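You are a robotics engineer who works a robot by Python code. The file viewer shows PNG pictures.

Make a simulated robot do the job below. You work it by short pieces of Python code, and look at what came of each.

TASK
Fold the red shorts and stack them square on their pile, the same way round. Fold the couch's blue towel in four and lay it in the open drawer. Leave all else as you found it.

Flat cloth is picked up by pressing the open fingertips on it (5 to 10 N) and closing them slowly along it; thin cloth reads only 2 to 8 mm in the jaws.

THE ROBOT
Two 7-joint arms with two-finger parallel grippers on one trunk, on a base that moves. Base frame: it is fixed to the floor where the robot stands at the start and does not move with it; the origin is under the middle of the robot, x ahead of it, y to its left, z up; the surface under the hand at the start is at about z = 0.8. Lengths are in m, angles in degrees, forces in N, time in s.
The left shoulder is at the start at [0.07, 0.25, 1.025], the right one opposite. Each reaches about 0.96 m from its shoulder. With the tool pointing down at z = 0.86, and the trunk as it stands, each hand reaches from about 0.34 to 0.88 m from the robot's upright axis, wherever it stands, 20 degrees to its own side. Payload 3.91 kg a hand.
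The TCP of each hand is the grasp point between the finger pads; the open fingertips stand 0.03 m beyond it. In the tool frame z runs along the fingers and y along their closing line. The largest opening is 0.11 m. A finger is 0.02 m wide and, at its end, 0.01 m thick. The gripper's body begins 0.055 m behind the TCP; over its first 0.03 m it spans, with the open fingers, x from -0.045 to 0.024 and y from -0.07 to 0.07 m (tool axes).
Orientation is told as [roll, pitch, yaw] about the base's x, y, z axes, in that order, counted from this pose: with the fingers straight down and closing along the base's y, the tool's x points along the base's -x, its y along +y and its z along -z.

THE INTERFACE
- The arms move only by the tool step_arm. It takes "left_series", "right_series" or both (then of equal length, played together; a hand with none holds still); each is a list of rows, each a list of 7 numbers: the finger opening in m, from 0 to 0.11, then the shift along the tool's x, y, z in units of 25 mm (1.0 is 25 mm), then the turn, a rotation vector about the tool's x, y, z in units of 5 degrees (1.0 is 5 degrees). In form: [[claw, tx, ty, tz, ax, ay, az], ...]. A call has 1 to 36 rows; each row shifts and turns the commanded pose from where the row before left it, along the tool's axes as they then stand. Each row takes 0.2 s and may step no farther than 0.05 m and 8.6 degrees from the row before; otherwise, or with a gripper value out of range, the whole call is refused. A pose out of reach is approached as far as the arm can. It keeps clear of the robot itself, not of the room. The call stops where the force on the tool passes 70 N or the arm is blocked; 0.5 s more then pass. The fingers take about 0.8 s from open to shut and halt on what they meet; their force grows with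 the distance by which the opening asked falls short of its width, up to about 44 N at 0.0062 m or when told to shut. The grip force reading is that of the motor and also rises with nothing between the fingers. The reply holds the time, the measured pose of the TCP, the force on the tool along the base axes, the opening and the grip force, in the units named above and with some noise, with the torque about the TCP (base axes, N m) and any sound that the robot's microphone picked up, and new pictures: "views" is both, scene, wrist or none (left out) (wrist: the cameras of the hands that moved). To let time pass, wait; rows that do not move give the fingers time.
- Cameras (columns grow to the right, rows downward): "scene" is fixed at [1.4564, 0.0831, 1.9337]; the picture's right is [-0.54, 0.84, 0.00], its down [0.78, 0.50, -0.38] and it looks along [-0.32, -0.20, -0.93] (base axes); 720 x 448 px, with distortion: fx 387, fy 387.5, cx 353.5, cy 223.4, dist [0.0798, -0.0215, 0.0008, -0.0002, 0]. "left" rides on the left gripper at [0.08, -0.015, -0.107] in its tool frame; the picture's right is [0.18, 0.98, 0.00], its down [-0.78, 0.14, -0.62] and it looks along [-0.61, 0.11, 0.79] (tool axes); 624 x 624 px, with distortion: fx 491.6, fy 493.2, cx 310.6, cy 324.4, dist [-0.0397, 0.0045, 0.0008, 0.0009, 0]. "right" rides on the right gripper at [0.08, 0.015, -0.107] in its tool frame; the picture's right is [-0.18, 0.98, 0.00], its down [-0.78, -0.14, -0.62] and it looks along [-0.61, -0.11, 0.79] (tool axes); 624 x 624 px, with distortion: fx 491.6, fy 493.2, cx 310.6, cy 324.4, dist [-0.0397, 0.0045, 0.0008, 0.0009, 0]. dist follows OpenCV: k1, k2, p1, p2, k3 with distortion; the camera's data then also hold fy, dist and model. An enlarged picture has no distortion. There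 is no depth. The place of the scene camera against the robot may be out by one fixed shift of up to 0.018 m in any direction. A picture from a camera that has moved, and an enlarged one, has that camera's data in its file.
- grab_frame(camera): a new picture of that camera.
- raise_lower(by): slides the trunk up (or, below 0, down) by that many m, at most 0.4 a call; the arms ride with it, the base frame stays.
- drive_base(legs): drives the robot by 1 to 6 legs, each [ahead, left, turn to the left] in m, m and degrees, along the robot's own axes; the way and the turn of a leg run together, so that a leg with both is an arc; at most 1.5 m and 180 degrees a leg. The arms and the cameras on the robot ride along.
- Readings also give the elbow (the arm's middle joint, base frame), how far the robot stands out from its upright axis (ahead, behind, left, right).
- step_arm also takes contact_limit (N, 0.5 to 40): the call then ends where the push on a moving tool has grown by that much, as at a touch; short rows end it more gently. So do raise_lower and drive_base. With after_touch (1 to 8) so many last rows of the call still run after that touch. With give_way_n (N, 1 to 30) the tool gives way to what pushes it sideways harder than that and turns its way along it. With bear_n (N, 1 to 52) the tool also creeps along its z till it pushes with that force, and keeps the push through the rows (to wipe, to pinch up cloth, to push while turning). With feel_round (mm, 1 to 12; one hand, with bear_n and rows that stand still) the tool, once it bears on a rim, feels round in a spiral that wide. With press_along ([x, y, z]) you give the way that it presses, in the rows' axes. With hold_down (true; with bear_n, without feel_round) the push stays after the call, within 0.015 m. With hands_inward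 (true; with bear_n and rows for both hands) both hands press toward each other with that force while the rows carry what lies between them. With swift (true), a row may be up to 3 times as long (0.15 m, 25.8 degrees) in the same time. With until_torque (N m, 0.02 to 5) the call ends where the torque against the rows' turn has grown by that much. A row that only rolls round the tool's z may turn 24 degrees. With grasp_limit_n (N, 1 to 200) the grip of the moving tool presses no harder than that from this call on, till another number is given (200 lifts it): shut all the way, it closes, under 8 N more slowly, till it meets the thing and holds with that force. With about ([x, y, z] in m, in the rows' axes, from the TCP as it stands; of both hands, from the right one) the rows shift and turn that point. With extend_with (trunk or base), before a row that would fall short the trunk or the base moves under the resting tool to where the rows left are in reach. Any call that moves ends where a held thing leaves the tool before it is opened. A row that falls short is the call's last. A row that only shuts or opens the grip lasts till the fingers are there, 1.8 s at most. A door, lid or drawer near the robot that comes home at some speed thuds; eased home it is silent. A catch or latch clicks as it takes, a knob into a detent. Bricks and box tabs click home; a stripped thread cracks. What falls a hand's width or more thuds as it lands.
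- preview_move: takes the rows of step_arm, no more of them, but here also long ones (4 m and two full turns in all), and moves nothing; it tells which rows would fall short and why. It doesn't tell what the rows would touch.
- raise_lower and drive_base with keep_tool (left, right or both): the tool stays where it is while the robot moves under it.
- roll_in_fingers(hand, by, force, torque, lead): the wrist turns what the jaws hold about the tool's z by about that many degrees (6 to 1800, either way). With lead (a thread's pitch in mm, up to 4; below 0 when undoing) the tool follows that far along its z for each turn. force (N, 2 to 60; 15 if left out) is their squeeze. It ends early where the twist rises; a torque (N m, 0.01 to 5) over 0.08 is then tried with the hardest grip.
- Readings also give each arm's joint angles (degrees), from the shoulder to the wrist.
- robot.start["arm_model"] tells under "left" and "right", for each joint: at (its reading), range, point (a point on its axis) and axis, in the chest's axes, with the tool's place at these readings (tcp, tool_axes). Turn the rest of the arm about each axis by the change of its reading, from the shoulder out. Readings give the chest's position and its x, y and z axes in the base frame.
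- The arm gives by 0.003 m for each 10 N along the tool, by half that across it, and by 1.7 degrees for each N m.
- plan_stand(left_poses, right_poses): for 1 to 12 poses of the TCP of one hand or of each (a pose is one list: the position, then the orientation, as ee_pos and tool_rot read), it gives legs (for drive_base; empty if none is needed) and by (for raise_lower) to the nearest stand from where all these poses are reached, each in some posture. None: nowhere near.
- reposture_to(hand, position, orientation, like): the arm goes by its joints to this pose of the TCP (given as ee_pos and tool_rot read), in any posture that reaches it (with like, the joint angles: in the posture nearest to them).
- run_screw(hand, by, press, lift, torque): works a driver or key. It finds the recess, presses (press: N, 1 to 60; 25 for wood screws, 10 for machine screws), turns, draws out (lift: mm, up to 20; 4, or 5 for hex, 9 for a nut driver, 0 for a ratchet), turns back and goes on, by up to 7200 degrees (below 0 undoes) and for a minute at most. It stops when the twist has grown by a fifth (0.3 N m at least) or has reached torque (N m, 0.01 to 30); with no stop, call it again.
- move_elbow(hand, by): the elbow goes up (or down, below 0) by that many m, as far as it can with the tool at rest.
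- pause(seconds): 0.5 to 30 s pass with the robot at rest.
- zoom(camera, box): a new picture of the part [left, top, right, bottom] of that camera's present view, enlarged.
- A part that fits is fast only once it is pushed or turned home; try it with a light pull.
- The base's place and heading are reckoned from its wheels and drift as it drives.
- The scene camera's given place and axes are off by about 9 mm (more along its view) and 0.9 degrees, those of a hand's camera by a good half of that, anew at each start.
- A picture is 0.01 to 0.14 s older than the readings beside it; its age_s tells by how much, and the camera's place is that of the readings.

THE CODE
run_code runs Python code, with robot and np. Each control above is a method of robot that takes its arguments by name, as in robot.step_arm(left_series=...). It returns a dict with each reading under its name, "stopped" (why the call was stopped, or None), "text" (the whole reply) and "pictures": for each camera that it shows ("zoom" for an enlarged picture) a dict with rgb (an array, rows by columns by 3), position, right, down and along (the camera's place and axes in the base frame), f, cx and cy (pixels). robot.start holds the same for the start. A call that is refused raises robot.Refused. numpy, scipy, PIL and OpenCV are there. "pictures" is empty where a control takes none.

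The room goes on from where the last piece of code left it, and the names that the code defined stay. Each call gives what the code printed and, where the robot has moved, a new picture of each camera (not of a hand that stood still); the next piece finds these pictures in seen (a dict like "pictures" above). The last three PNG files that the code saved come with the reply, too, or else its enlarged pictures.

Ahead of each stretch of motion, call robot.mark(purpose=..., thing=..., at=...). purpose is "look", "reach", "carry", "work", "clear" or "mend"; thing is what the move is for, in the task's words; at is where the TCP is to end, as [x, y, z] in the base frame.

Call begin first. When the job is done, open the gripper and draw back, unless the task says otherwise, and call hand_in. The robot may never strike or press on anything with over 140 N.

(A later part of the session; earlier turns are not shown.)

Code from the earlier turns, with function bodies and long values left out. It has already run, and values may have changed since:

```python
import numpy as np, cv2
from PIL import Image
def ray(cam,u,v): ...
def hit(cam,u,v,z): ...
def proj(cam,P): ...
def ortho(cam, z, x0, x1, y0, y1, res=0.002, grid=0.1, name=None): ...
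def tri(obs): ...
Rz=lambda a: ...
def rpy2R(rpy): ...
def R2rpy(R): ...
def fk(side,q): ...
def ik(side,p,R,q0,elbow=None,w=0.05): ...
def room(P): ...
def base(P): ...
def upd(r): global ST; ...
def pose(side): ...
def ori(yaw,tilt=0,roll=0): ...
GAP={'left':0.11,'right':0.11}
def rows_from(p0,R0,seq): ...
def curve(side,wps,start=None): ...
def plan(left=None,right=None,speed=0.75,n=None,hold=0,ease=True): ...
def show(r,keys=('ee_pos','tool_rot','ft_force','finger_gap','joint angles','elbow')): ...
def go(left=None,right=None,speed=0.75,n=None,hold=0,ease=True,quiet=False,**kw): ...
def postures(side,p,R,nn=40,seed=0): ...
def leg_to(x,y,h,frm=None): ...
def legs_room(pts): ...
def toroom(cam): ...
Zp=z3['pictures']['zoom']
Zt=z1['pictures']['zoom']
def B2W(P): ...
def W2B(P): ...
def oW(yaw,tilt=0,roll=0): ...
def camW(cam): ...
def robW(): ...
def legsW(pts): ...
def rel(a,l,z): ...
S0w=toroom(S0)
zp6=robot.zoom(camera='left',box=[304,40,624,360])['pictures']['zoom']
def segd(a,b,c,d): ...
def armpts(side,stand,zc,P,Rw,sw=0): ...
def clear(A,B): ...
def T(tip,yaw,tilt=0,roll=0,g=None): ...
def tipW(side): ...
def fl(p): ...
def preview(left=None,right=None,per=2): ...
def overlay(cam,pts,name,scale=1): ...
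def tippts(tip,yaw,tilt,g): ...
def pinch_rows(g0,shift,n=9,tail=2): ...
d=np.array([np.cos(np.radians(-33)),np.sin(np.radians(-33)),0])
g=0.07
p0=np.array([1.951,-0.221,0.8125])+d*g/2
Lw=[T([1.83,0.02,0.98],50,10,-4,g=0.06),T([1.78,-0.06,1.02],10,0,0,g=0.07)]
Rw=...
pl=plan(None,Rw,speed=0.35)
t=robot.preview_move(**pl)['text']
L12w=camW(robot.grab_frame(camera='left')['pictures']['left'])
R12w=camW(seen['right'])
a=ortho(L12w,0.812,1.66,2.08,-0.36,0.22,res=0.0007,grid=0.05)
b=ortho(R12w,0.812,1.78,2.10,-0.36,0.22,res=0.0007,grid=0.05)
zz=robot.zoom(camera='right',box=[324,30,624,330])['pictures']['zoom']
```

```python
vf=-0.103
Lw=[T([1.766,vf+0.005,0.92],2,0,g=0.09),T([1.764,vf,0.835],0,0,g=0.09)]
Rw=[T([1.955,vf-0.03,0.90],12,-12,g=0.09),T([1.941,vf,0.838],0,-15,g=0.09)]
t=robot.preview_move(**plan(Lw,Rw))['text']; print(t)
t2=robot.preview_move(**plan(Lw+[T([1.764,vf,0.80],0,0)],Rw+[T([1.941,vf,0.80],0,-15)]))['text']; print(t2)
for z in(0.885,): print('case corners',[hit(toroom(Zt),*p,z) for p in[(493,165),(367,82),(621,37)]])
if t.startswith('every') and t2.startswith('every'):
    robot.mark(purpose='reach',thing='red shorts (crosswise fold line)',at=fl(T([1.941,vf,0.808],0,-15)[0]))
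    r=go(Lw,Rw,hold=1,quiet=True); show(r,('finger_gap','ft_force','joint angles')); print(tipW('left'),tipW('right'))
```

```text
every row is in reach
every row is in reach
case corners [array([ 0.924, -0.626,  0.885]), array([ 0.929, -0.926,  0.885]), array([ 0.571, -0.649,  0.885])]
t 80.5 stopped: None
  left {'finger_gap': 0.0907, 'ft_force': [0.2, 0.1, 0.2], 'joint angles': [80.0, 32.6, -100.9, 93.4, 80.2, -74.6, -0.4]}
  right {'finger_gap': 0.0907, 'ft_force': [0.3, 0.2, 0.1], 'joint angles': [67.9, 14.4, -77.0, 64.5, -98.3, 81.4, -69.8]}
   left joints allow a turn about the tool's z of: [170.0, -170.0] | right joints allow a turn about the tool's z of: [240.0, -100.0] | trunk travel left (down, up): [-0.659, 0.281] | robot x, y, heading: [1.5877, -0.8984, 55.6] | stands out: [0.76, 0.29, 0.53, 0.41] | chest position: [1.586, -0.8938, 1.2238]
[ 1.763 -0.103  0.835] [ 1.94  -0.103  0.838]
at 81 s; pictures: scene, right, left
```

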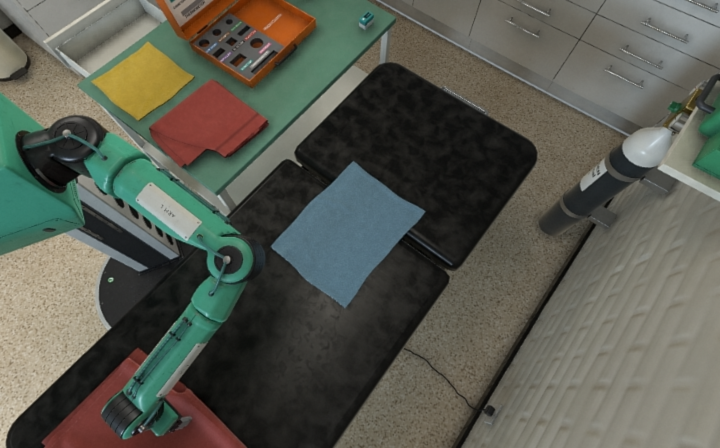

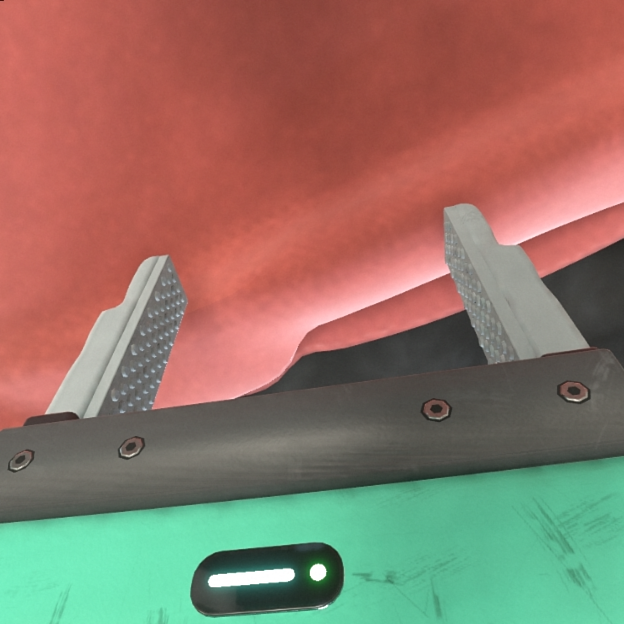

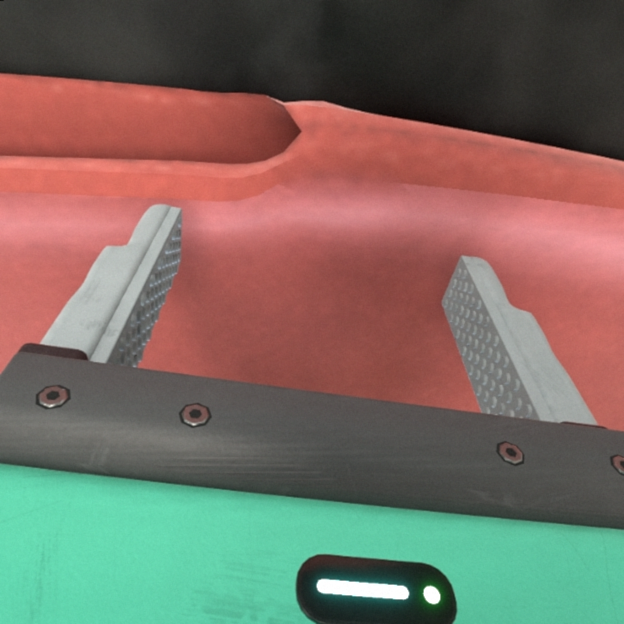

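```python
L13w=camW(seen['left']); R13w=camW(seen['right'])
for z in(0.812,0.82): print(z,'upper inner',hit(L13w,160,160,z),'lower inner',hit(L13w,160,88,z-0.006),'crotch',hit(L13w,301,131,z),'fold',hit(L13w,450,127,z),'| upper outer',hit(R13w,470,262,z),hit(R13w,310,330,z))
overlay(L13w,tippts([1.768,vf,0.808],0,0,0.09),'a.png'); overlay(R13w,tippts([1.938,vf,0.810],0,-15,0.09),'b.png')
```

```text
0.812 upper inner [ 1.747 -0.157  0.812] lower inner [ 1.726 -0.158  0.806] crotch [ 1.73  -0.112  0.812] fold [ 1.72  -0.066  0.812] | upper outer [ 1.957 -0.046  0.812] [ 1.975 -0.11   0.812]
0.82 upper inner [ 1.744 -0.155  0.82 ] lower inner [ 1.724 -0.156  0.814] crotch [ 1.728 -0.113  0.82 ] fold [ 1.718 -0.068  0.82 ] | upper outer [ 1.954 -0.048  0.82 ] [ 1.972 -0.109  0.82 ]
at 81 s; pictures: a.png, b.png
```

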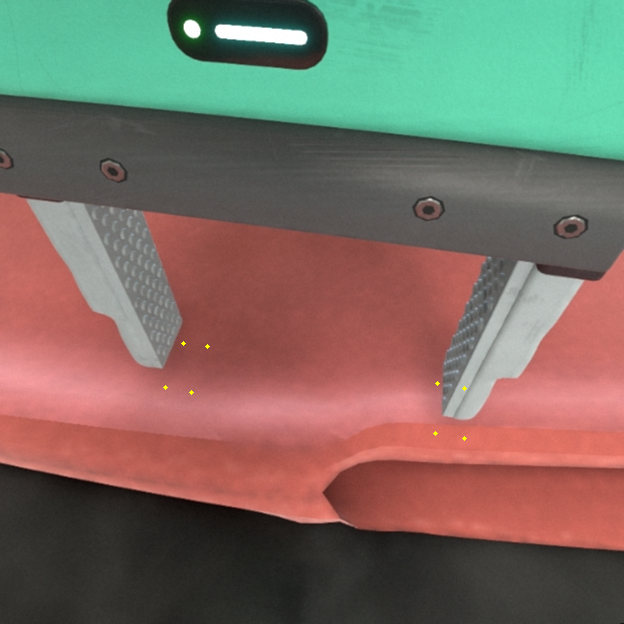

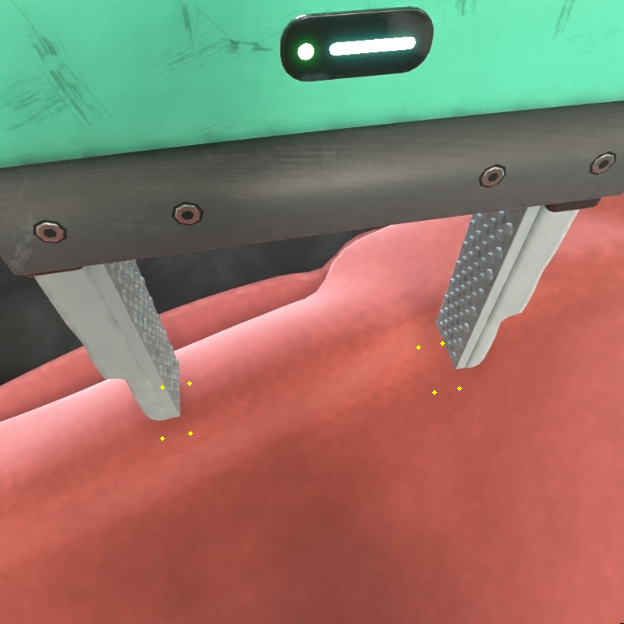

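```python
Lw=[T([1.769,vf,0.802],0,0)]; Rw=[T([1.940,vf,0.805],0,-15)]
r=go(Lw,Rw,n=4,ease=False,contact_limit=3,quiet=True); print(r['stopped'],tipW('left'),tipW('right'))
still=[[0.09,0,0,0,0,0,0]]*4
r=upd(robot.step_arm(left_series=still,right_series=still,bear_n=9)); show(r,('ft_force','torque')); print(tipW('left'),tipW('right'))
if min(r['left_ft_force'][2],r['right_ft_force'][2])>6:
    robot.mark(purpose='work',thing='red shorts (pinch the crosswise fold)',at=fl(pose('right')[0]))
    r=upd(robot.step_arm(left_series=pinch_rows(0.09,0,n=13),right_series=pinch_rows(0.09,0,n=13),bear_n=9)); GAP['left']=GAP['right']=0
    show(r,('ft_force','finger_gap','finger_force')); print(tipW('left'),tipW('right'))
```

```text
stopped in row 4 (left hand): the force on the tool changed by as much as was asked; the commanded pose now lies on the row's line, as far along as the tool got [ 1.768 -0.103  0.806] [ 1.94  -0.103  0.808]
t 83.7 stopped: None
  left {'ft_force': [-1.2, 0.5, 8.1], 'torque': [-0.06, -0.02, 0.0]}
  right {'ft_force': [1.3, -1.7, 9.3], 'torque': [-0.1, -0.04, 0.01]}
   left joints allow a turn about the tool's z of: [170.0, -180.0] | right joints allow a turn about the tool's z of: [250.0, -100.0] | trunk travel left (down, up): [-0.659, 0.281] | robot x, y, heading: [1.5877, -0.8984, 55.6] | stands out: [0.76, 0.29, 0.52, 0.4] | chest position: [1.5853, -0.8957, 1.224]
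[ 1.769 -0.103  0.805] [ 1.939 -0.102  0.806]
t 92.8 stopped: None
  left {'ft_force': [0.9, 1.9, 8.9], 'finger_gap': 0.008, 'finger_force': 20.7}
  right {'ft_force': [0.4, 0.0, 8.8], 'finger_gap': 0.0076, 'finger_force': 16.9}
   left joints allow a turn about the tool's z of: [170.0, -180.0] | right joints allow a turn about the tool's z of: [250.0, -100.0] | trunk travel left (down, up): [-0.659, 0.281] | robot x, y, heading: [1.5877, -0.8984, 55.6] | stands out: [0.76, 0.29, 0.52, 0.4] | chest position: [1.5854, -0.8954, 1.2239]
[ 1.769 -0.102  0.805] [ 1.938 -0.102  0.806]
at 93 s; pictures: scene, right, left
```

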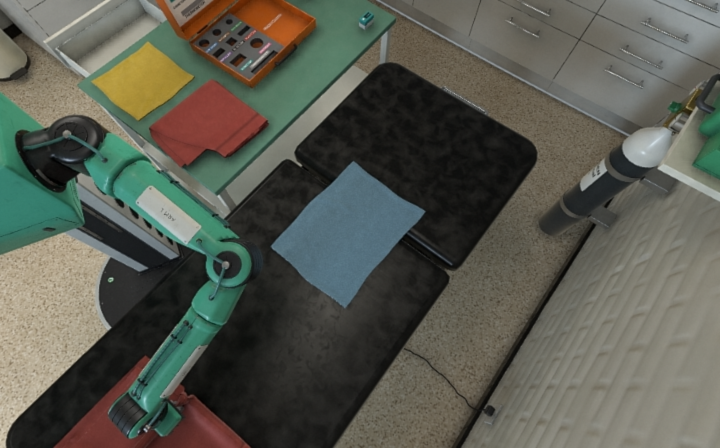

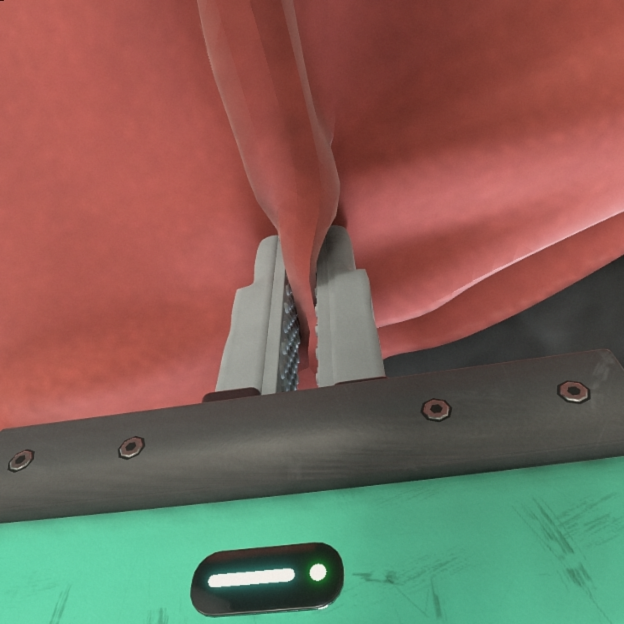

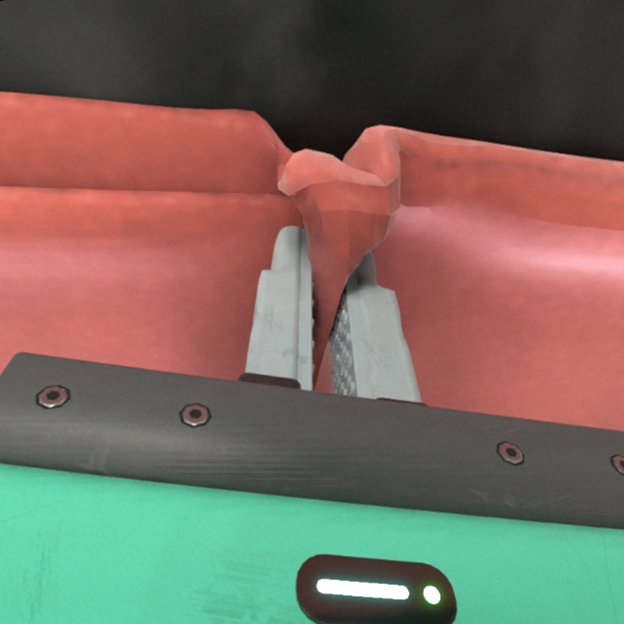

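```python
robot.mark(purpose='carry',thing='red shorts (to their pile)',at=fl(W2B([1.19,-0.76,0.91])))
Lw=[T([1.769,vf,0.90],0,0)]; Rw=[T([1.940,vf,0.901],0,-15)]
r=go(Lw,Rw,n=7,quiet=True); show(r,('ft_force','finger_gap','finger_force')); print(tipW('left'),tipW('right'))
zs=robot.zoom(camera='scene',box=[20,300,280,448])['pictures']['zoom']; Image.fromarray(zs['rgb']).save('a.png')
```

```text
t 94.7 stopped: None
  left {'ft_force': [1.9, 0.4, -0.8], 'finger_gap': 0.0078, 'finger_force': 19.6}
  right {'ft_force': [-1.2, 0.5, -0.5], 'finger_gap': 0.0076, 'finger_force': 16.7}
   left joints allow a turn about the tool's z of: [170.0, -170.0] | right joints allow a turn about the tool's z of: [240.0, -100.0] | trunk travel left (down, up): [-0.659, 0.281] | robot x, y, heading: [1.5877, -0.8984, 55.6] | stands out: [0.76, 0.29, 0.53, 0.42] | chest position: [1.5863, -0.8937, 1.2241]
[ 1.769 -0.103  0.896] [ 1.939 -0.103  0.896]
at 95 s; pictures: scene, right, left, a.png
```

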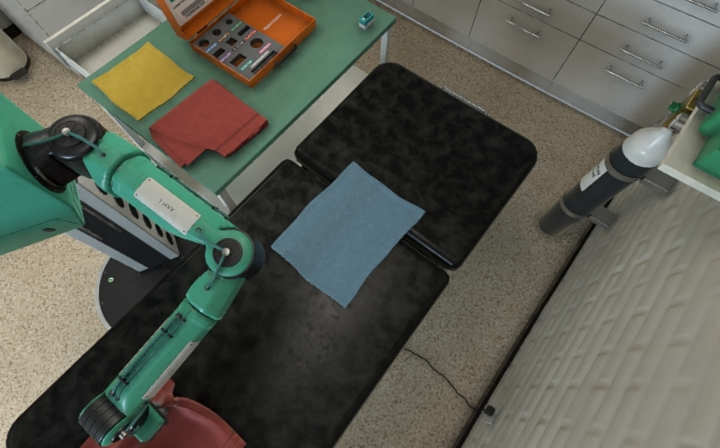

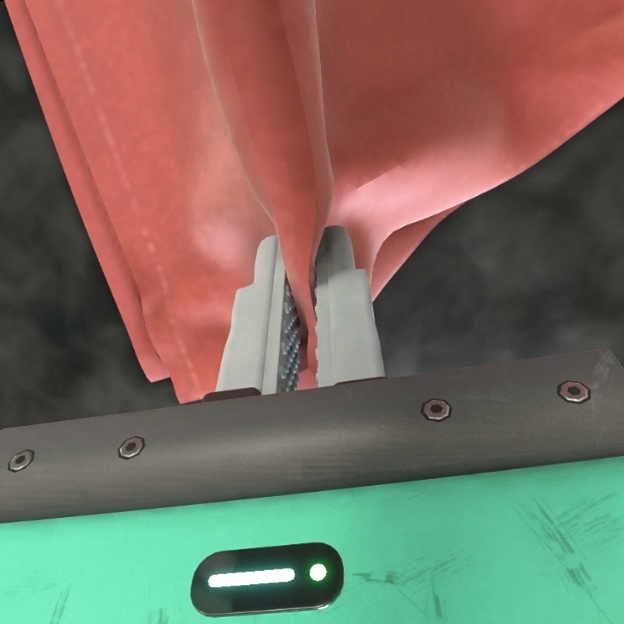

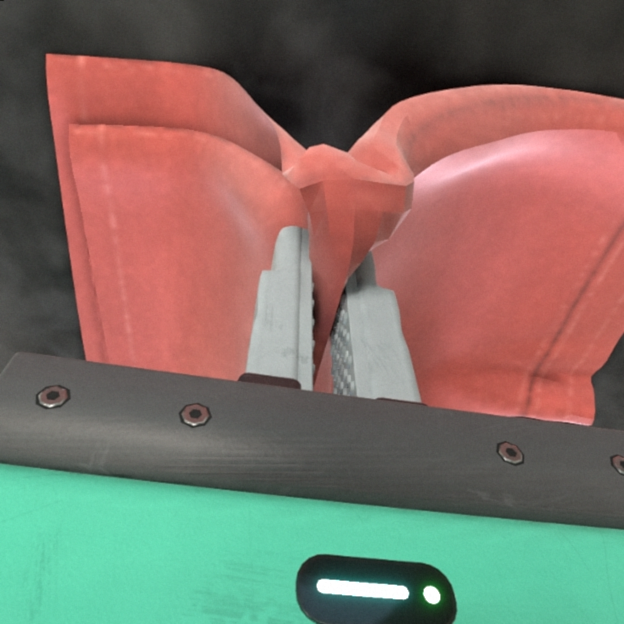

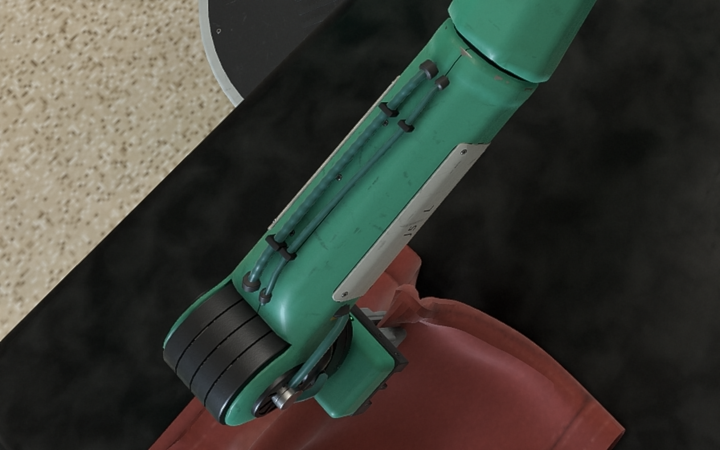

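```python
zp6w=camW(zp6); N=623
for nm,(a,b),(c,e) in[('waist/centre',(308,24),(572,222)),('waist/outer',(511,134),(411,362)),('fold/outer',(338,581),(135,257)),('fold/centre',(8,303),(365,74)),('hem outer',(574,288),(268,390))]:
    print(nm,hit(zp6w,N-a,N-b,0.862),hit(toroom(Zp),c,e,0.862),tri([(zp6w,N-a,N-b),(toroom(Zp),c,e)])[0])
def Tat(stand,tip,yaw,tilt=0,roll=0,g=None):
    # pose that the hand must have now (riding with the base) to be at this W pose once the robot is at stand
    c=robW(); dh=c[2]-stand[2]
    p=np.array([c[0],c[1],0])+Rz(dh)@(np.array(tip)-[stand[0],stand[1],0])
    return T(p,yaw+dh,tilt,roll,g)
zp_=0.862
lay=[(-0.515,0.28,8),(-0.525,0.22,12),(-0.565,0.16,20),(-0.65,0.09,30),(-0.755,0.022,45),(-0.81,0.07,45)]
for stand in[(1.62,-0.90,150),(1.62,-0.95,150),(1.62,-0.95,145),(1.62,-1.0,145),(1.62,-0.9,158),(1.62,-1.0,138)]:
    Lw=[T([1.769,vf,1.07],0,0)]; Rw=[T([1.938,vf,1.07],0,-15)]
    # swing the pair round about its middle
    m0=np.array([1.853,vf,1.07]); c=robW(); dh=c[2]-stand[2]
    m1=np.array([c[0],c[1],0])+Rz(dh)@(np.array([1.12,lay[0][0],zp_+lay[0][1]])-[stand[0],stand[1],0])
    for s in(0.25,0.5,0.75):
        m=m0+(m1-m0)*s; m[2]=m1[2]; e=Rz(dh*s)@[0.0845,0,0]
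        Lw.append(T(m-e,dh*s,0,8*s)); Rw.append(T(m+e,dh*s,-15,8*s))
    for v,h,ro in lay:
        Lw.append(Tat(stand,[1.035,v,zp_+h],0,0,ro)); Rw.append(Tat(stand,[1.204,v,zp_+h],0,-15,ro))
    print(stand,preview(Lw,Rw)[:420])
```

```text
waist/centre [ 0.985 -0.518  0.862] [ 0.988 -0.498  0.862] [ 0.978 -0.51   0.847]
waist/outer [ 1.175 -0.523  0.862] [ 1.177 -0.506  0.862] [ 1.171 -0.516  0.848]
fold/outer [ 1.253 -0.796  0.862] [ 1.252 -0.771  0.862] [ 1.246 -0.796  0.835]
fold/centre [ 0.978 -0.782  0.862] [ 0.986 -0.761  0.862] [ 0.973 -0.78   0.847]
hem outer [ 1.273 -0.598  0.862] [ 1.271 -0.58   0.862] [ 1.268 -0.592  0.846]
(1.62, -0.9, 150) every row is in reach
(1.62, -0.95, 150) every row is in reach
(1.62, -0.95, 145) every row is in reach
(1.62, -1.0, 145) every row is in reach
(1.62, -0.9, 158) every row is in reach
(1.62, -1.0, 138) every row is in reach
at 95 s; pictures: scene
```

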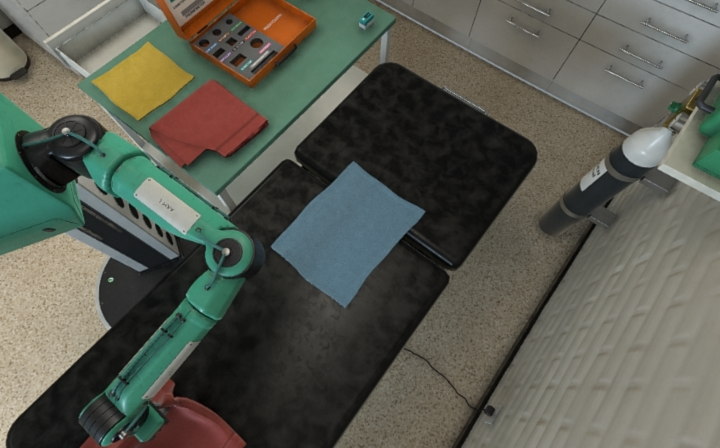

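```python
stand=(1.64,-0.93,147); HS=0.084
Lw=[T([1.7695,vf,0.97],0,0),T([1.7695,vf,1.04],0,0)]; Rw=[T([1.9375,vf,0.97],0,-15),T([1.9375,vf,1.04],0,-15)]
m0=np.array([1.8535,vf,1.04]); c=robW(); dh=c[2]-stand[2]-2
m1=np.array([c[0],c[1],0])+Rz(c[2]-stand[2])@(np.array([1.117,-0.52,1.15])-[stand[0],stand[1],0])
for s,zs_ in[(0.08,0.45),(0.22,0.72),(0.4,0.9),(0.6,1),(0.8,1),(1,1)]:
    m=m0+(m1-m0)*s; m[2]=m0[2]+(m1[2]-m0[2])*zs_; e=Rz(dh*s)@[HS,0,0]
    Lw.append(T(m-e,dh*s,0,6*s)); Rw.append(T(m+e,dh*s,-15,6*s))
pl=plan(Lw,Rw,speed=0.6); t=robot.preview_move(**pl)['text']; print(len(pl['left_series']),t)
if t.startswith('every'):
    r=go(Lw,Rw,speed=0.6,quiet=True); show(r,('ft_force','finger_gap','joint angles','elbow')); print(tipW('left'),tipW('right'))
```

```text
25 every row is in reach
t 101.4 stopped: None
  left {'ft_force': [0.2, 0.1, -0.8], 'finger_gap': 0.0077, 'joint angles': [100.5, 4.0, -84.1, 51.5, 94.9, -95.9, -100.3], 'elbow': [1.6331, -0.3709, 1.296]}
  right {'ft_force': [0.2, 0.6, -1.7], 'finger_gap': 0.0076, 'joint angles': [93.8, 32.5, -72.8, 105.5, -96.3, 100.2, 40.9], 'elbow': [2.1889, -0.8101, 1.2502]}
   left joints allow a turn about the tool's z of: [70.0, -270.0] | right joints allow a turn about the tool's z of: [130.0, -210.0] | trunk travel left (down, up): [-0.659, 0.281] | robot x, y, heading: [1.5877, -0.8984, 55.6] | stands out: [0.82, 0.29, 0.33, 0.53] | chest position: [1.5873, -0.8942, 1.2205]
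[ 1.971 -0.048  1.149] [ 1.984 -0.215  1.15 ]
at 101 s; pictures: scene, right, left
```

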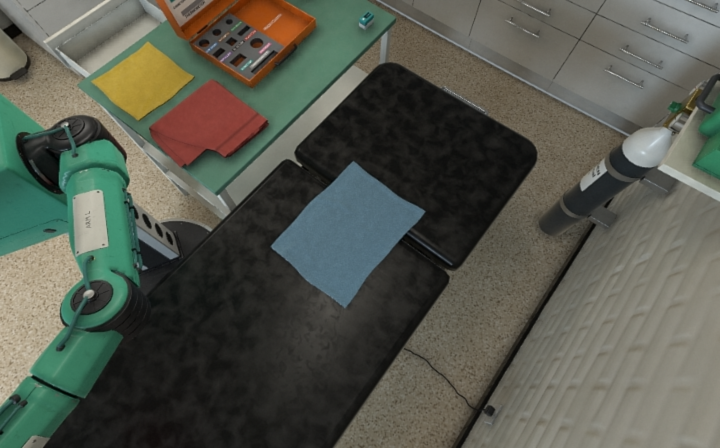

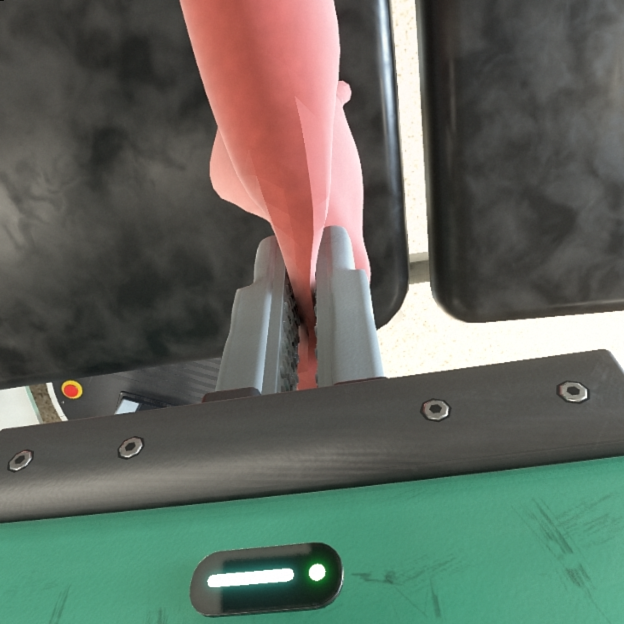

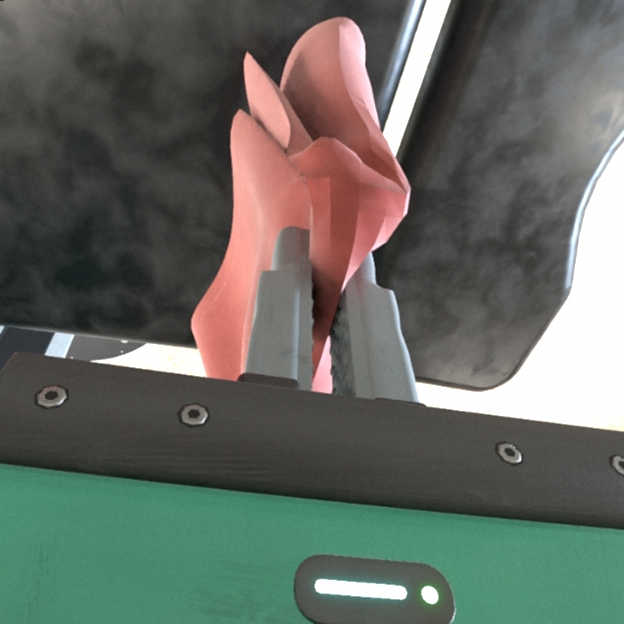

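```python
L=legsW([(1.645,-0.815,105),(1.64,-0.93,147.8)]); print(L)
r=upd(robot.drive_base(legs=L)); show(r,('finger_gap',)); print(robW(),tipW('left'),tipW('right'))
```

```text
[[-0.11721911362297298, -0.027909578030908162, 41.4], [-0.09171324048035932, 0.07397564956134878, 42.80000000000001]]
t 106.2 stopped: None
  left {'finger_gap': 0.0077}
  right {'finger_gap': 0.0074}
   trunk travel left (down, up): [-0.656, 0.284] | robot x, y, heading: [1.5574, -1.1332, 138.7] | stands out: [0.82, 0.29, 0.34, 0.52] | chest position: [1.5552, -1.1268, 1.2206]
[  1.632  -0.935 146.7  ] [ 1.028 -0.511  1.15 ] [ 1.196 -0.518  1.151]
at 106 s; pictures: scene, right, left
```

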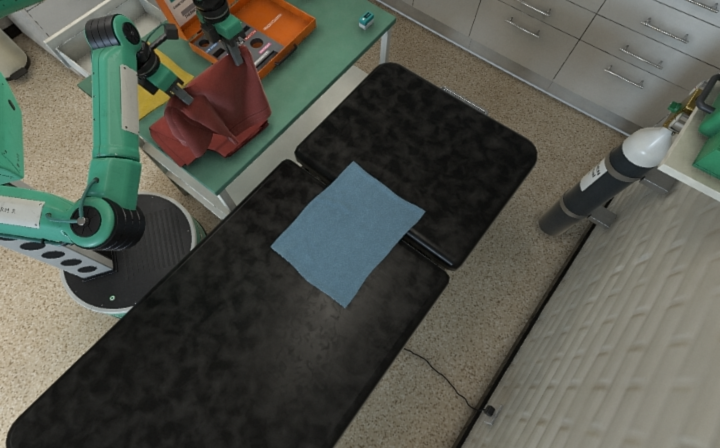

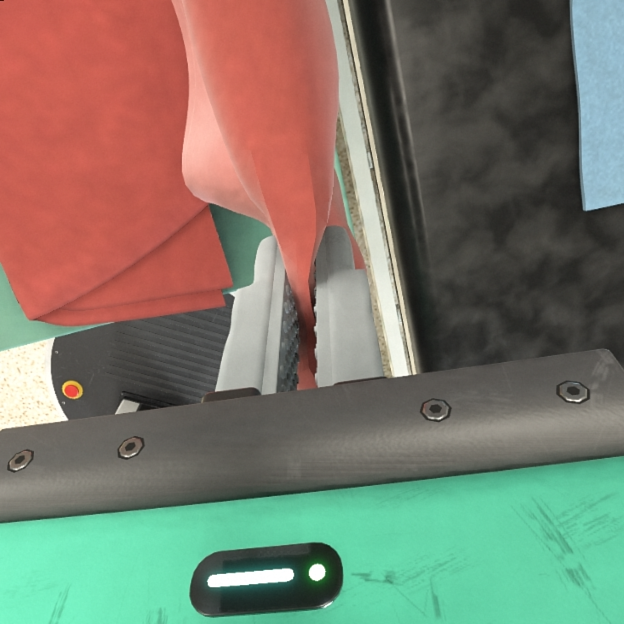

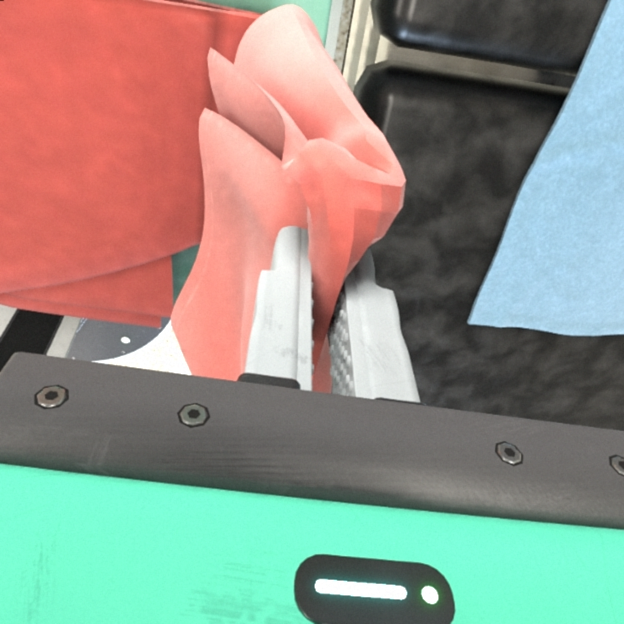

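```python
L14w=camW(seen['left']); R14w=camW(seen['right']); S14=toroom(seen['scene'])
print(L14w['position'],R14w['position'])
print('hem outer top',*tri([(L14w,173,317),(R14w,232,288)]))
for z in(0.845,0.855): print(z,'R foldouter',hit(R14w,30,318,z),'hem',hit(R14w,232,288,z),'| L hem',hit(L14w,173,317,z),'centre edge',hit(L14w,160,0,z),hit(L14w,260,14,z))
print('towel corner',hit(R14w,583,210,0.806),hit(L14w,469,323,0.806),hit(S0w,272,247,0.806))
zs=robot.zoom(camera='scene',box=[130,20,310,180])['pictures']['zoom']; Image.fromarray(zs['rgb']).save('a.png'); Z14=toroom(zs)
print(proj(Z14,[tipW('left'),tipW('right')]))
a=ortho(L14w,0.85,0.9,1.35,-0.9,-0.4,res=0.0008,grid=0.05); b=ortho(R14w,0.85,0.9,1.35,-0.9,-0.4,res=0.0008,grid=0.05)
Image.fromarray(np.hstack([a,b])).save('c.png')
```

```text
[ 0.947 -0.535  1.286] [ 1.154 -0.515  1.305]
hem outer top [ 1.28  -0.597  0.863] [array([-2. ,  0.3]), array([ 2. , -0.9])]
0.845 R foldouter [ 1.263 -0.804  0.845] hem [ 1.286 -0.602  0.845] | L hem [ 1.294 -0.597  0.845] centre edge [ 0.994 -0.598  0.845] [ 0.994 -0.523  0.845]
0.855 R foldouter [ 1.261 -0.798  0.855] hem [ 1.283 -0.6    0.855] | L hem [ 1.286 -0.596  0.855] centre edge [ 0.993 -0.596  0.855] [ 0.993 -0.523  0.855]
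towel corner [ 1.308 -0.233  0.806] [ 1.313 -0.224  0.806] [ 1.299 -0.206  0.806]
[[386.459 104.215]
 [243.663 214.7  ]]
at 109 s; pictures: a.png, c.png
```

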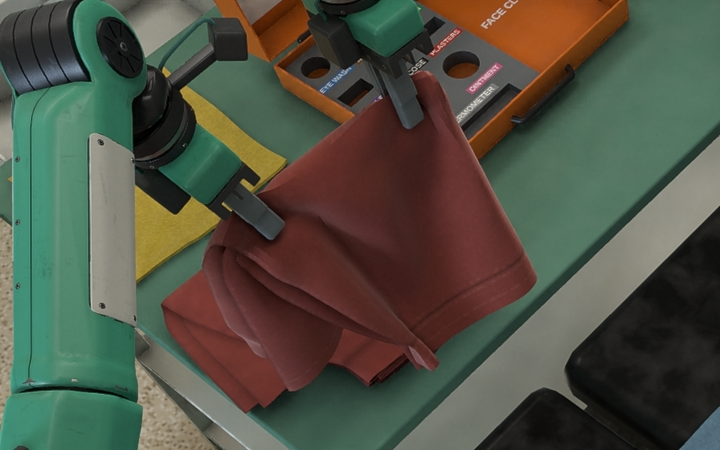

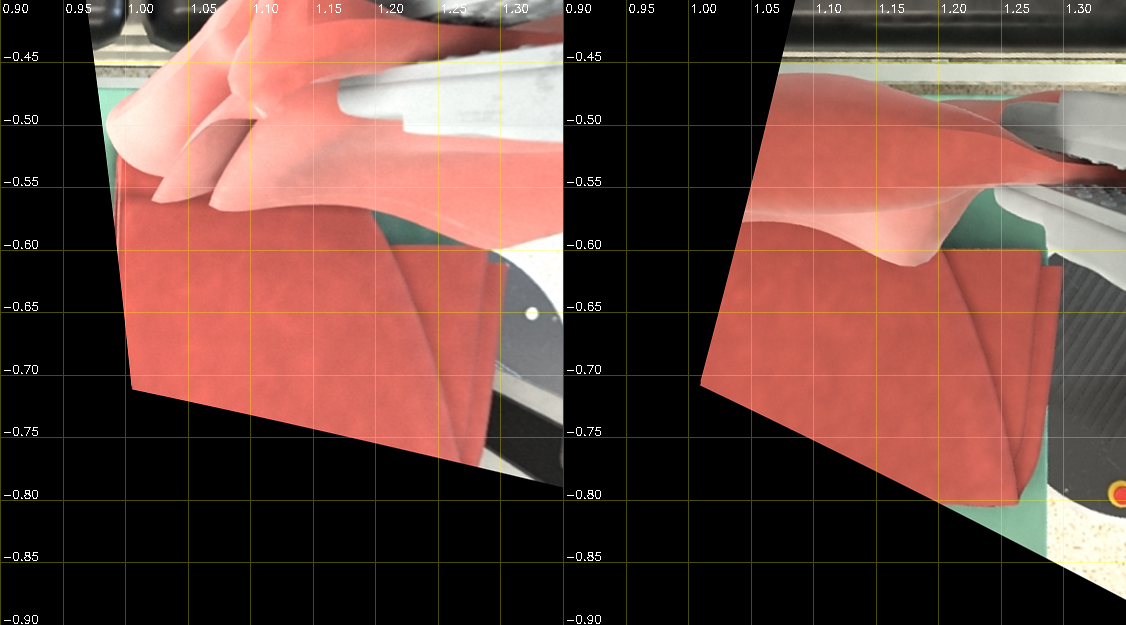

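```python
zp_=0.855
def layw(seq):
    Lw=[];Rw=[]
    for v,h,ro in seq:
        Lw.append(T([1.046,v,zp_+h],-2,0,ro)); Rw.append(T([1.2135,v-0.006,zp_+h],-2,-13,ro))
    return Lw,Rw
first=[(-0.488,0.245,10),(-0.498,0.20,16),(-0.535,0.152,24)]; rest=[(-0.61,0.122,30),(-0.69,0.07,38),(-0.746,0.02,45)]
print(robot.preview_move(**plan(*layw(first+rest)))['text'])
robot.mark(purpose='carry',thing='red shorts (lay on their pile)',at=fl(layw(rest)[1][-1][0]))
r=go(*layw(first),speed=0.4,quiet=True); show(r,('ft_force','finger_gap')); print(tipW('left'),tipW('right'))
zs=robot.zoom(camera='scene',box=[130,40,310,190])['pictures']['zoom']; Image.fromarray(zs['rgb']).save('a.png')
```

```text
every row is in reach
t 114.1 stopped: None
  left {'ft_force': [0.1, 0.3, -0.1], 'finger_gap': 0.0077}
  right {'ft_force': [-0.1, 0.5, -1.3], 'finger_gap': 0.0074}
   left joints allow a turn about the tool's z of: [80.0, -260.0] | right joints allow a turn about the tool's z of: [120.0, -230.0] | trunk travel left (down, up): [-0.656, 0.284] | robot x, y, heading: [1.5574, -1.1332, 138.7] | stands out: [0.76, 0.29, 0.45, 0.48] | chest position: [1.5557, -1.1253, 1.2168]
[ 1.047 -0.533  1.007] [ 1.214 -0.54   1.007]
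at 114 s; pictures: scene, right, left, a.png
```

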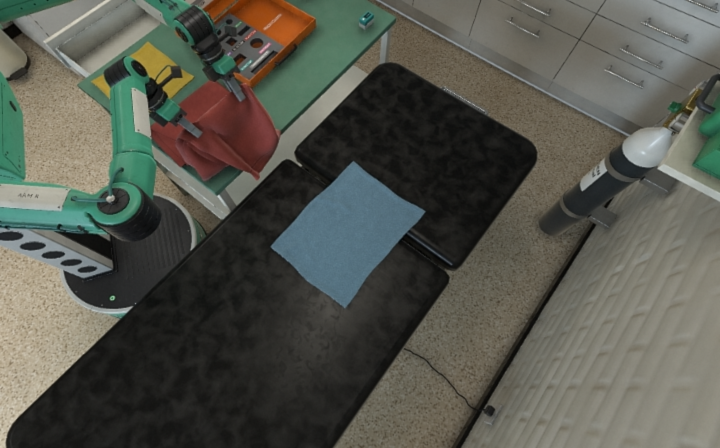

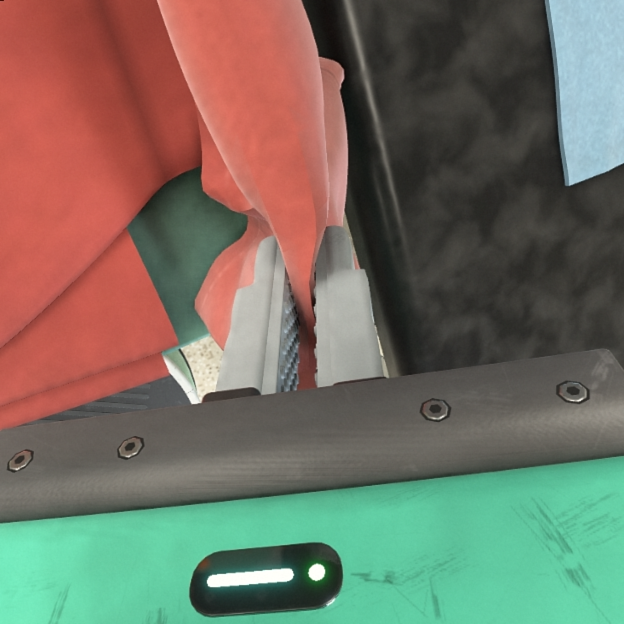

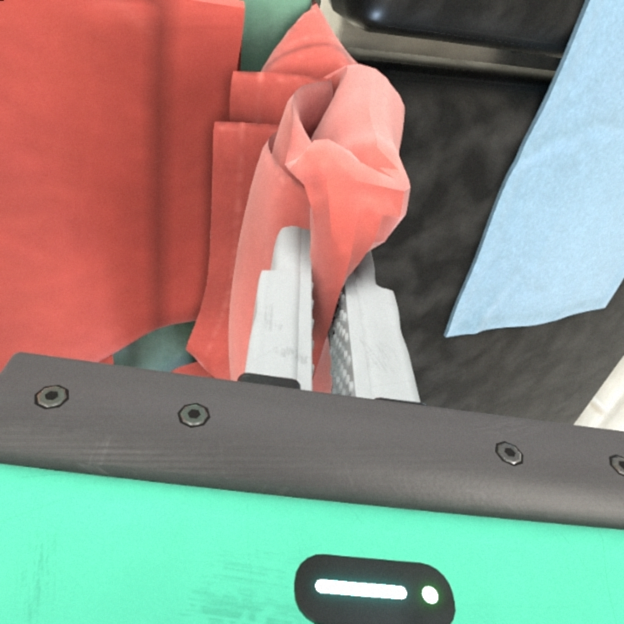

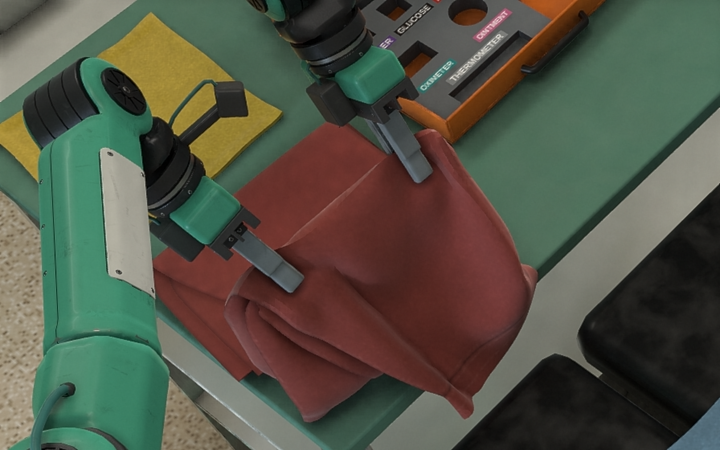

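```python
r=go(*layw([(-0.567,0.195,25),(-0.603,0.168,28),(-0.668,0.122,34)]),speed=0.35,quiet=True); show(r,('ft_force','finger_gap')); print(tipW('left'),tipW('right'))
zs=robot.zoom(camera='scene',box=[130,50,310,200])['pictures']['zoom']; Image.fromarray(zs['rgb']).save('a.png')
```

```text
t 117.8 stopped: None
  left {'ft_force': [0.5, 0.6, -1.1], 'finger_gap': 0.0077}
  right {'ft_force': [-0.5, 0.4, -1.4], 'finger_gap': 0.0074}
   left joints allow a turn about the tool's z of: [80.0, -300.0] | right joints allow a turn about the tool's z of: [90.0, -250.0] | trunk travel left (down, up): [-0.66, 0.28] | robot x, y, heading: [1.5574, -1.1332, 138.7] | stands out: [0.68, 0.29, 0.59, 0.32] | chest position: [1.5548, -1.1269, 1.2241]
[ 1.046 -0.668  0.977] [ 1.213 -0.673  0.976]
at 118 s; pictures: scene, right, left, a.png
```

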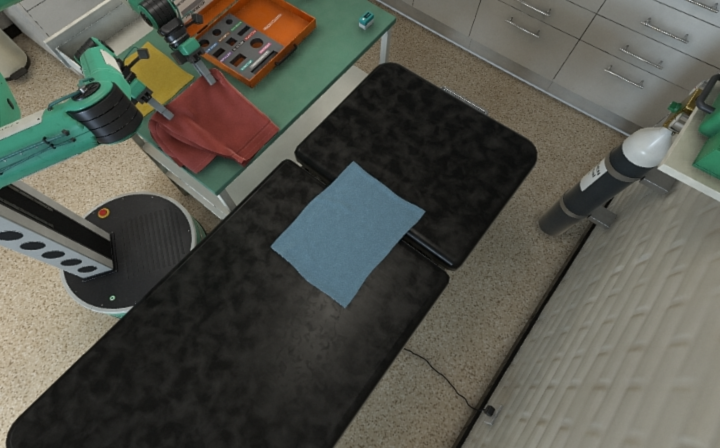

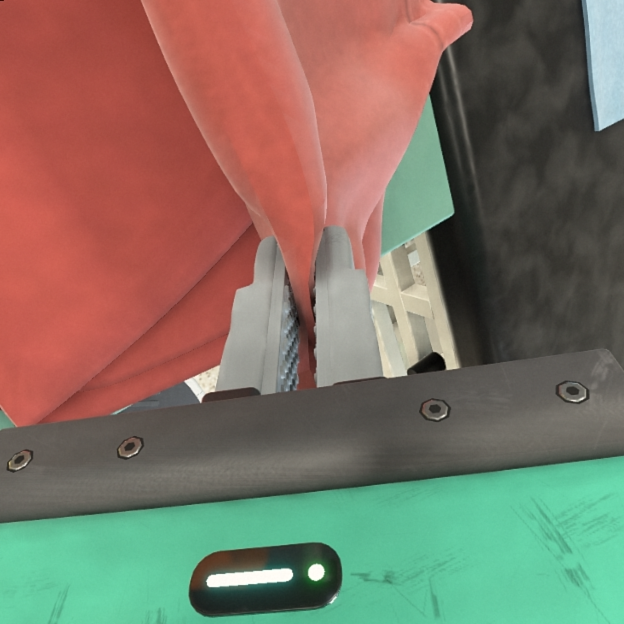

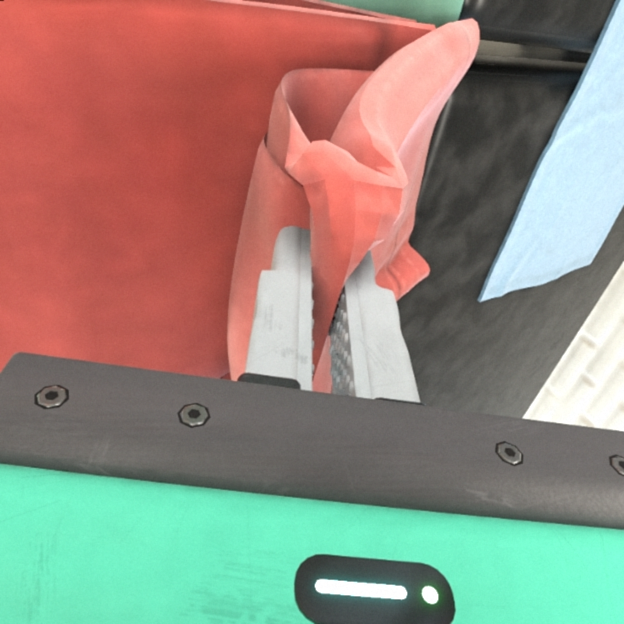

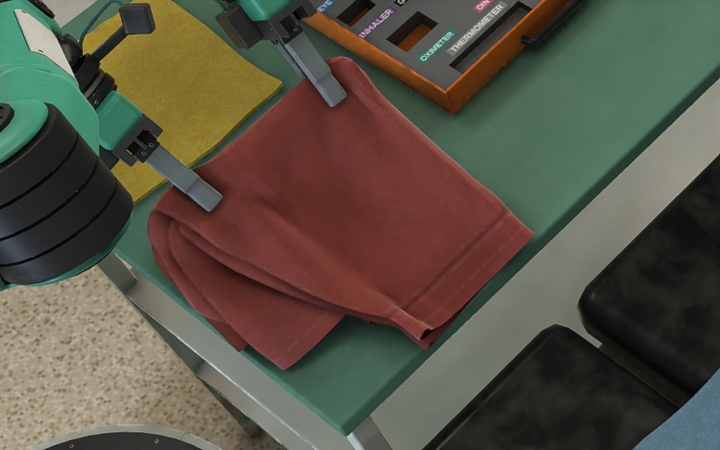

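```python
Z15=toroom(zs); L15w=camW(seen['left'])
print('my waist centre',hit(Z15,534,233,0.868),'outer',hit(Z15,433,333,0.868),hit(Z15,424,350,0.858),'hem',hit(Z15,284,370,0.845))
print('pile waist centre',hit(toroom(Zp),572,222,0.855),'outer',hit(toroom(Zp),411,362,0.855),'hem',hit(toroom(Zp),268,390,0.845),hit(toroom(Zp),248,400,0.84))
print('left cam: my corner',hit(L15w,476,20,0.865),'pile edge',hit(L15w,420,25,0.855),hit(L15w,250,3,0.855),'leg inner',hit(L15w,370,70,0.86))
print(preview(*layw([(-0.715,0.07,39),(-0.746,0.02,45),(-0.79,0.07,45)])))
```

```text
my waist centre [ 0.991 -0.442  0.868] outer [ 1.149 -0.44   0.868] [ 1.167 -0.439  0.858] hem [ 1.272 -0.545  0.845]
pile waist centre [ 0.985 -0.502  0.855] outer [ 1.175 -0.511  0.855] hem [ 1.268 -0.593  0.845] [ 1.285 -0.603  0.84 ]
left cam: my corner [ 0.988 -0.484  0.865] pile edge [ 0.995 -0.518  0.855] [ 0.992 -0.628  0.855] leg inner [ 1.018 -0.553  0.86 ]
every row is in reach
at 118 s; pictures: scene
```

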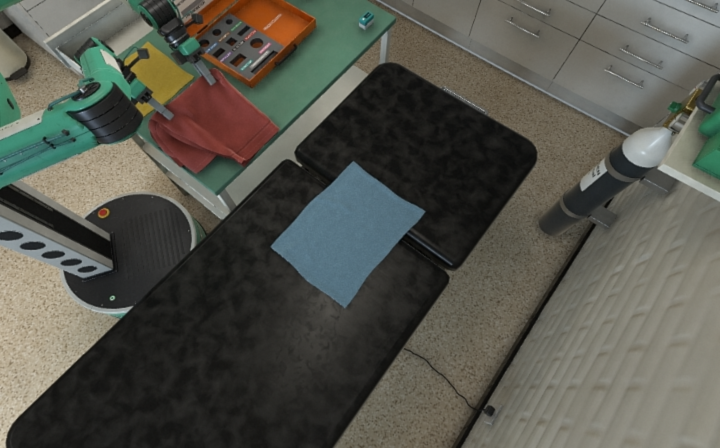

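```python
r=go(*layw([(-0.715,0.072,39),(-0.748,0.021,45)]),speed=0.35,hold=2,quiet=True); show(r,('ft_force','finger_gap')); print(tipW('left'),tipW('right'))
zs=robot.zoom(camera='scene',box=[130,60,290,180])['pictures']['zoom']; Image.fromarray(zs['rgb']).save('a.png'); Z16=toroom(zs)
im=ortho(Z16,0.865,0.9,1.35,-0.85,-0.42,res=0.0006,grid=0.05)
for p in[(572,222),(411,362),(135,257),(365,74),(268,390)]:
    P=hit(toroom(Zp),*p,0.855); cv2.circle(im,(int((P[0]-0.9)/0.0006),int((-0.42-P[1])/0.0006)),4,(0,255,255),-1)
Image.fromarray(im).save('b.png')
```

```text
t 120.4 stopped: None
  left {'ft_force': [1.7, 1.8, 7.1], 'finger_gap': 0.0083}
  right {'ft_force': [-0.7, 6.3, 19.2], 'finger_gap': 0.0076}
   left joints allow a turn about the tool's z of: [70.0, -280.0] | right joints allow a turn about the tool's z of: [80.0, -260.0] | trunk travel left (down, up): [-0.66, 0.28] | robot x, y, heading: [1.5574, -1.1331, 138.7] | stands out: [0.62, 0.29, 0.65, 0.32] | chest position: [1.5571, -1.1283, 1.225]
[ 1.046 -0.747  0.879] [ 1.214 -0.753  0.882]
at 120 s; pictures: scene, right, left, a.png, b.png
```

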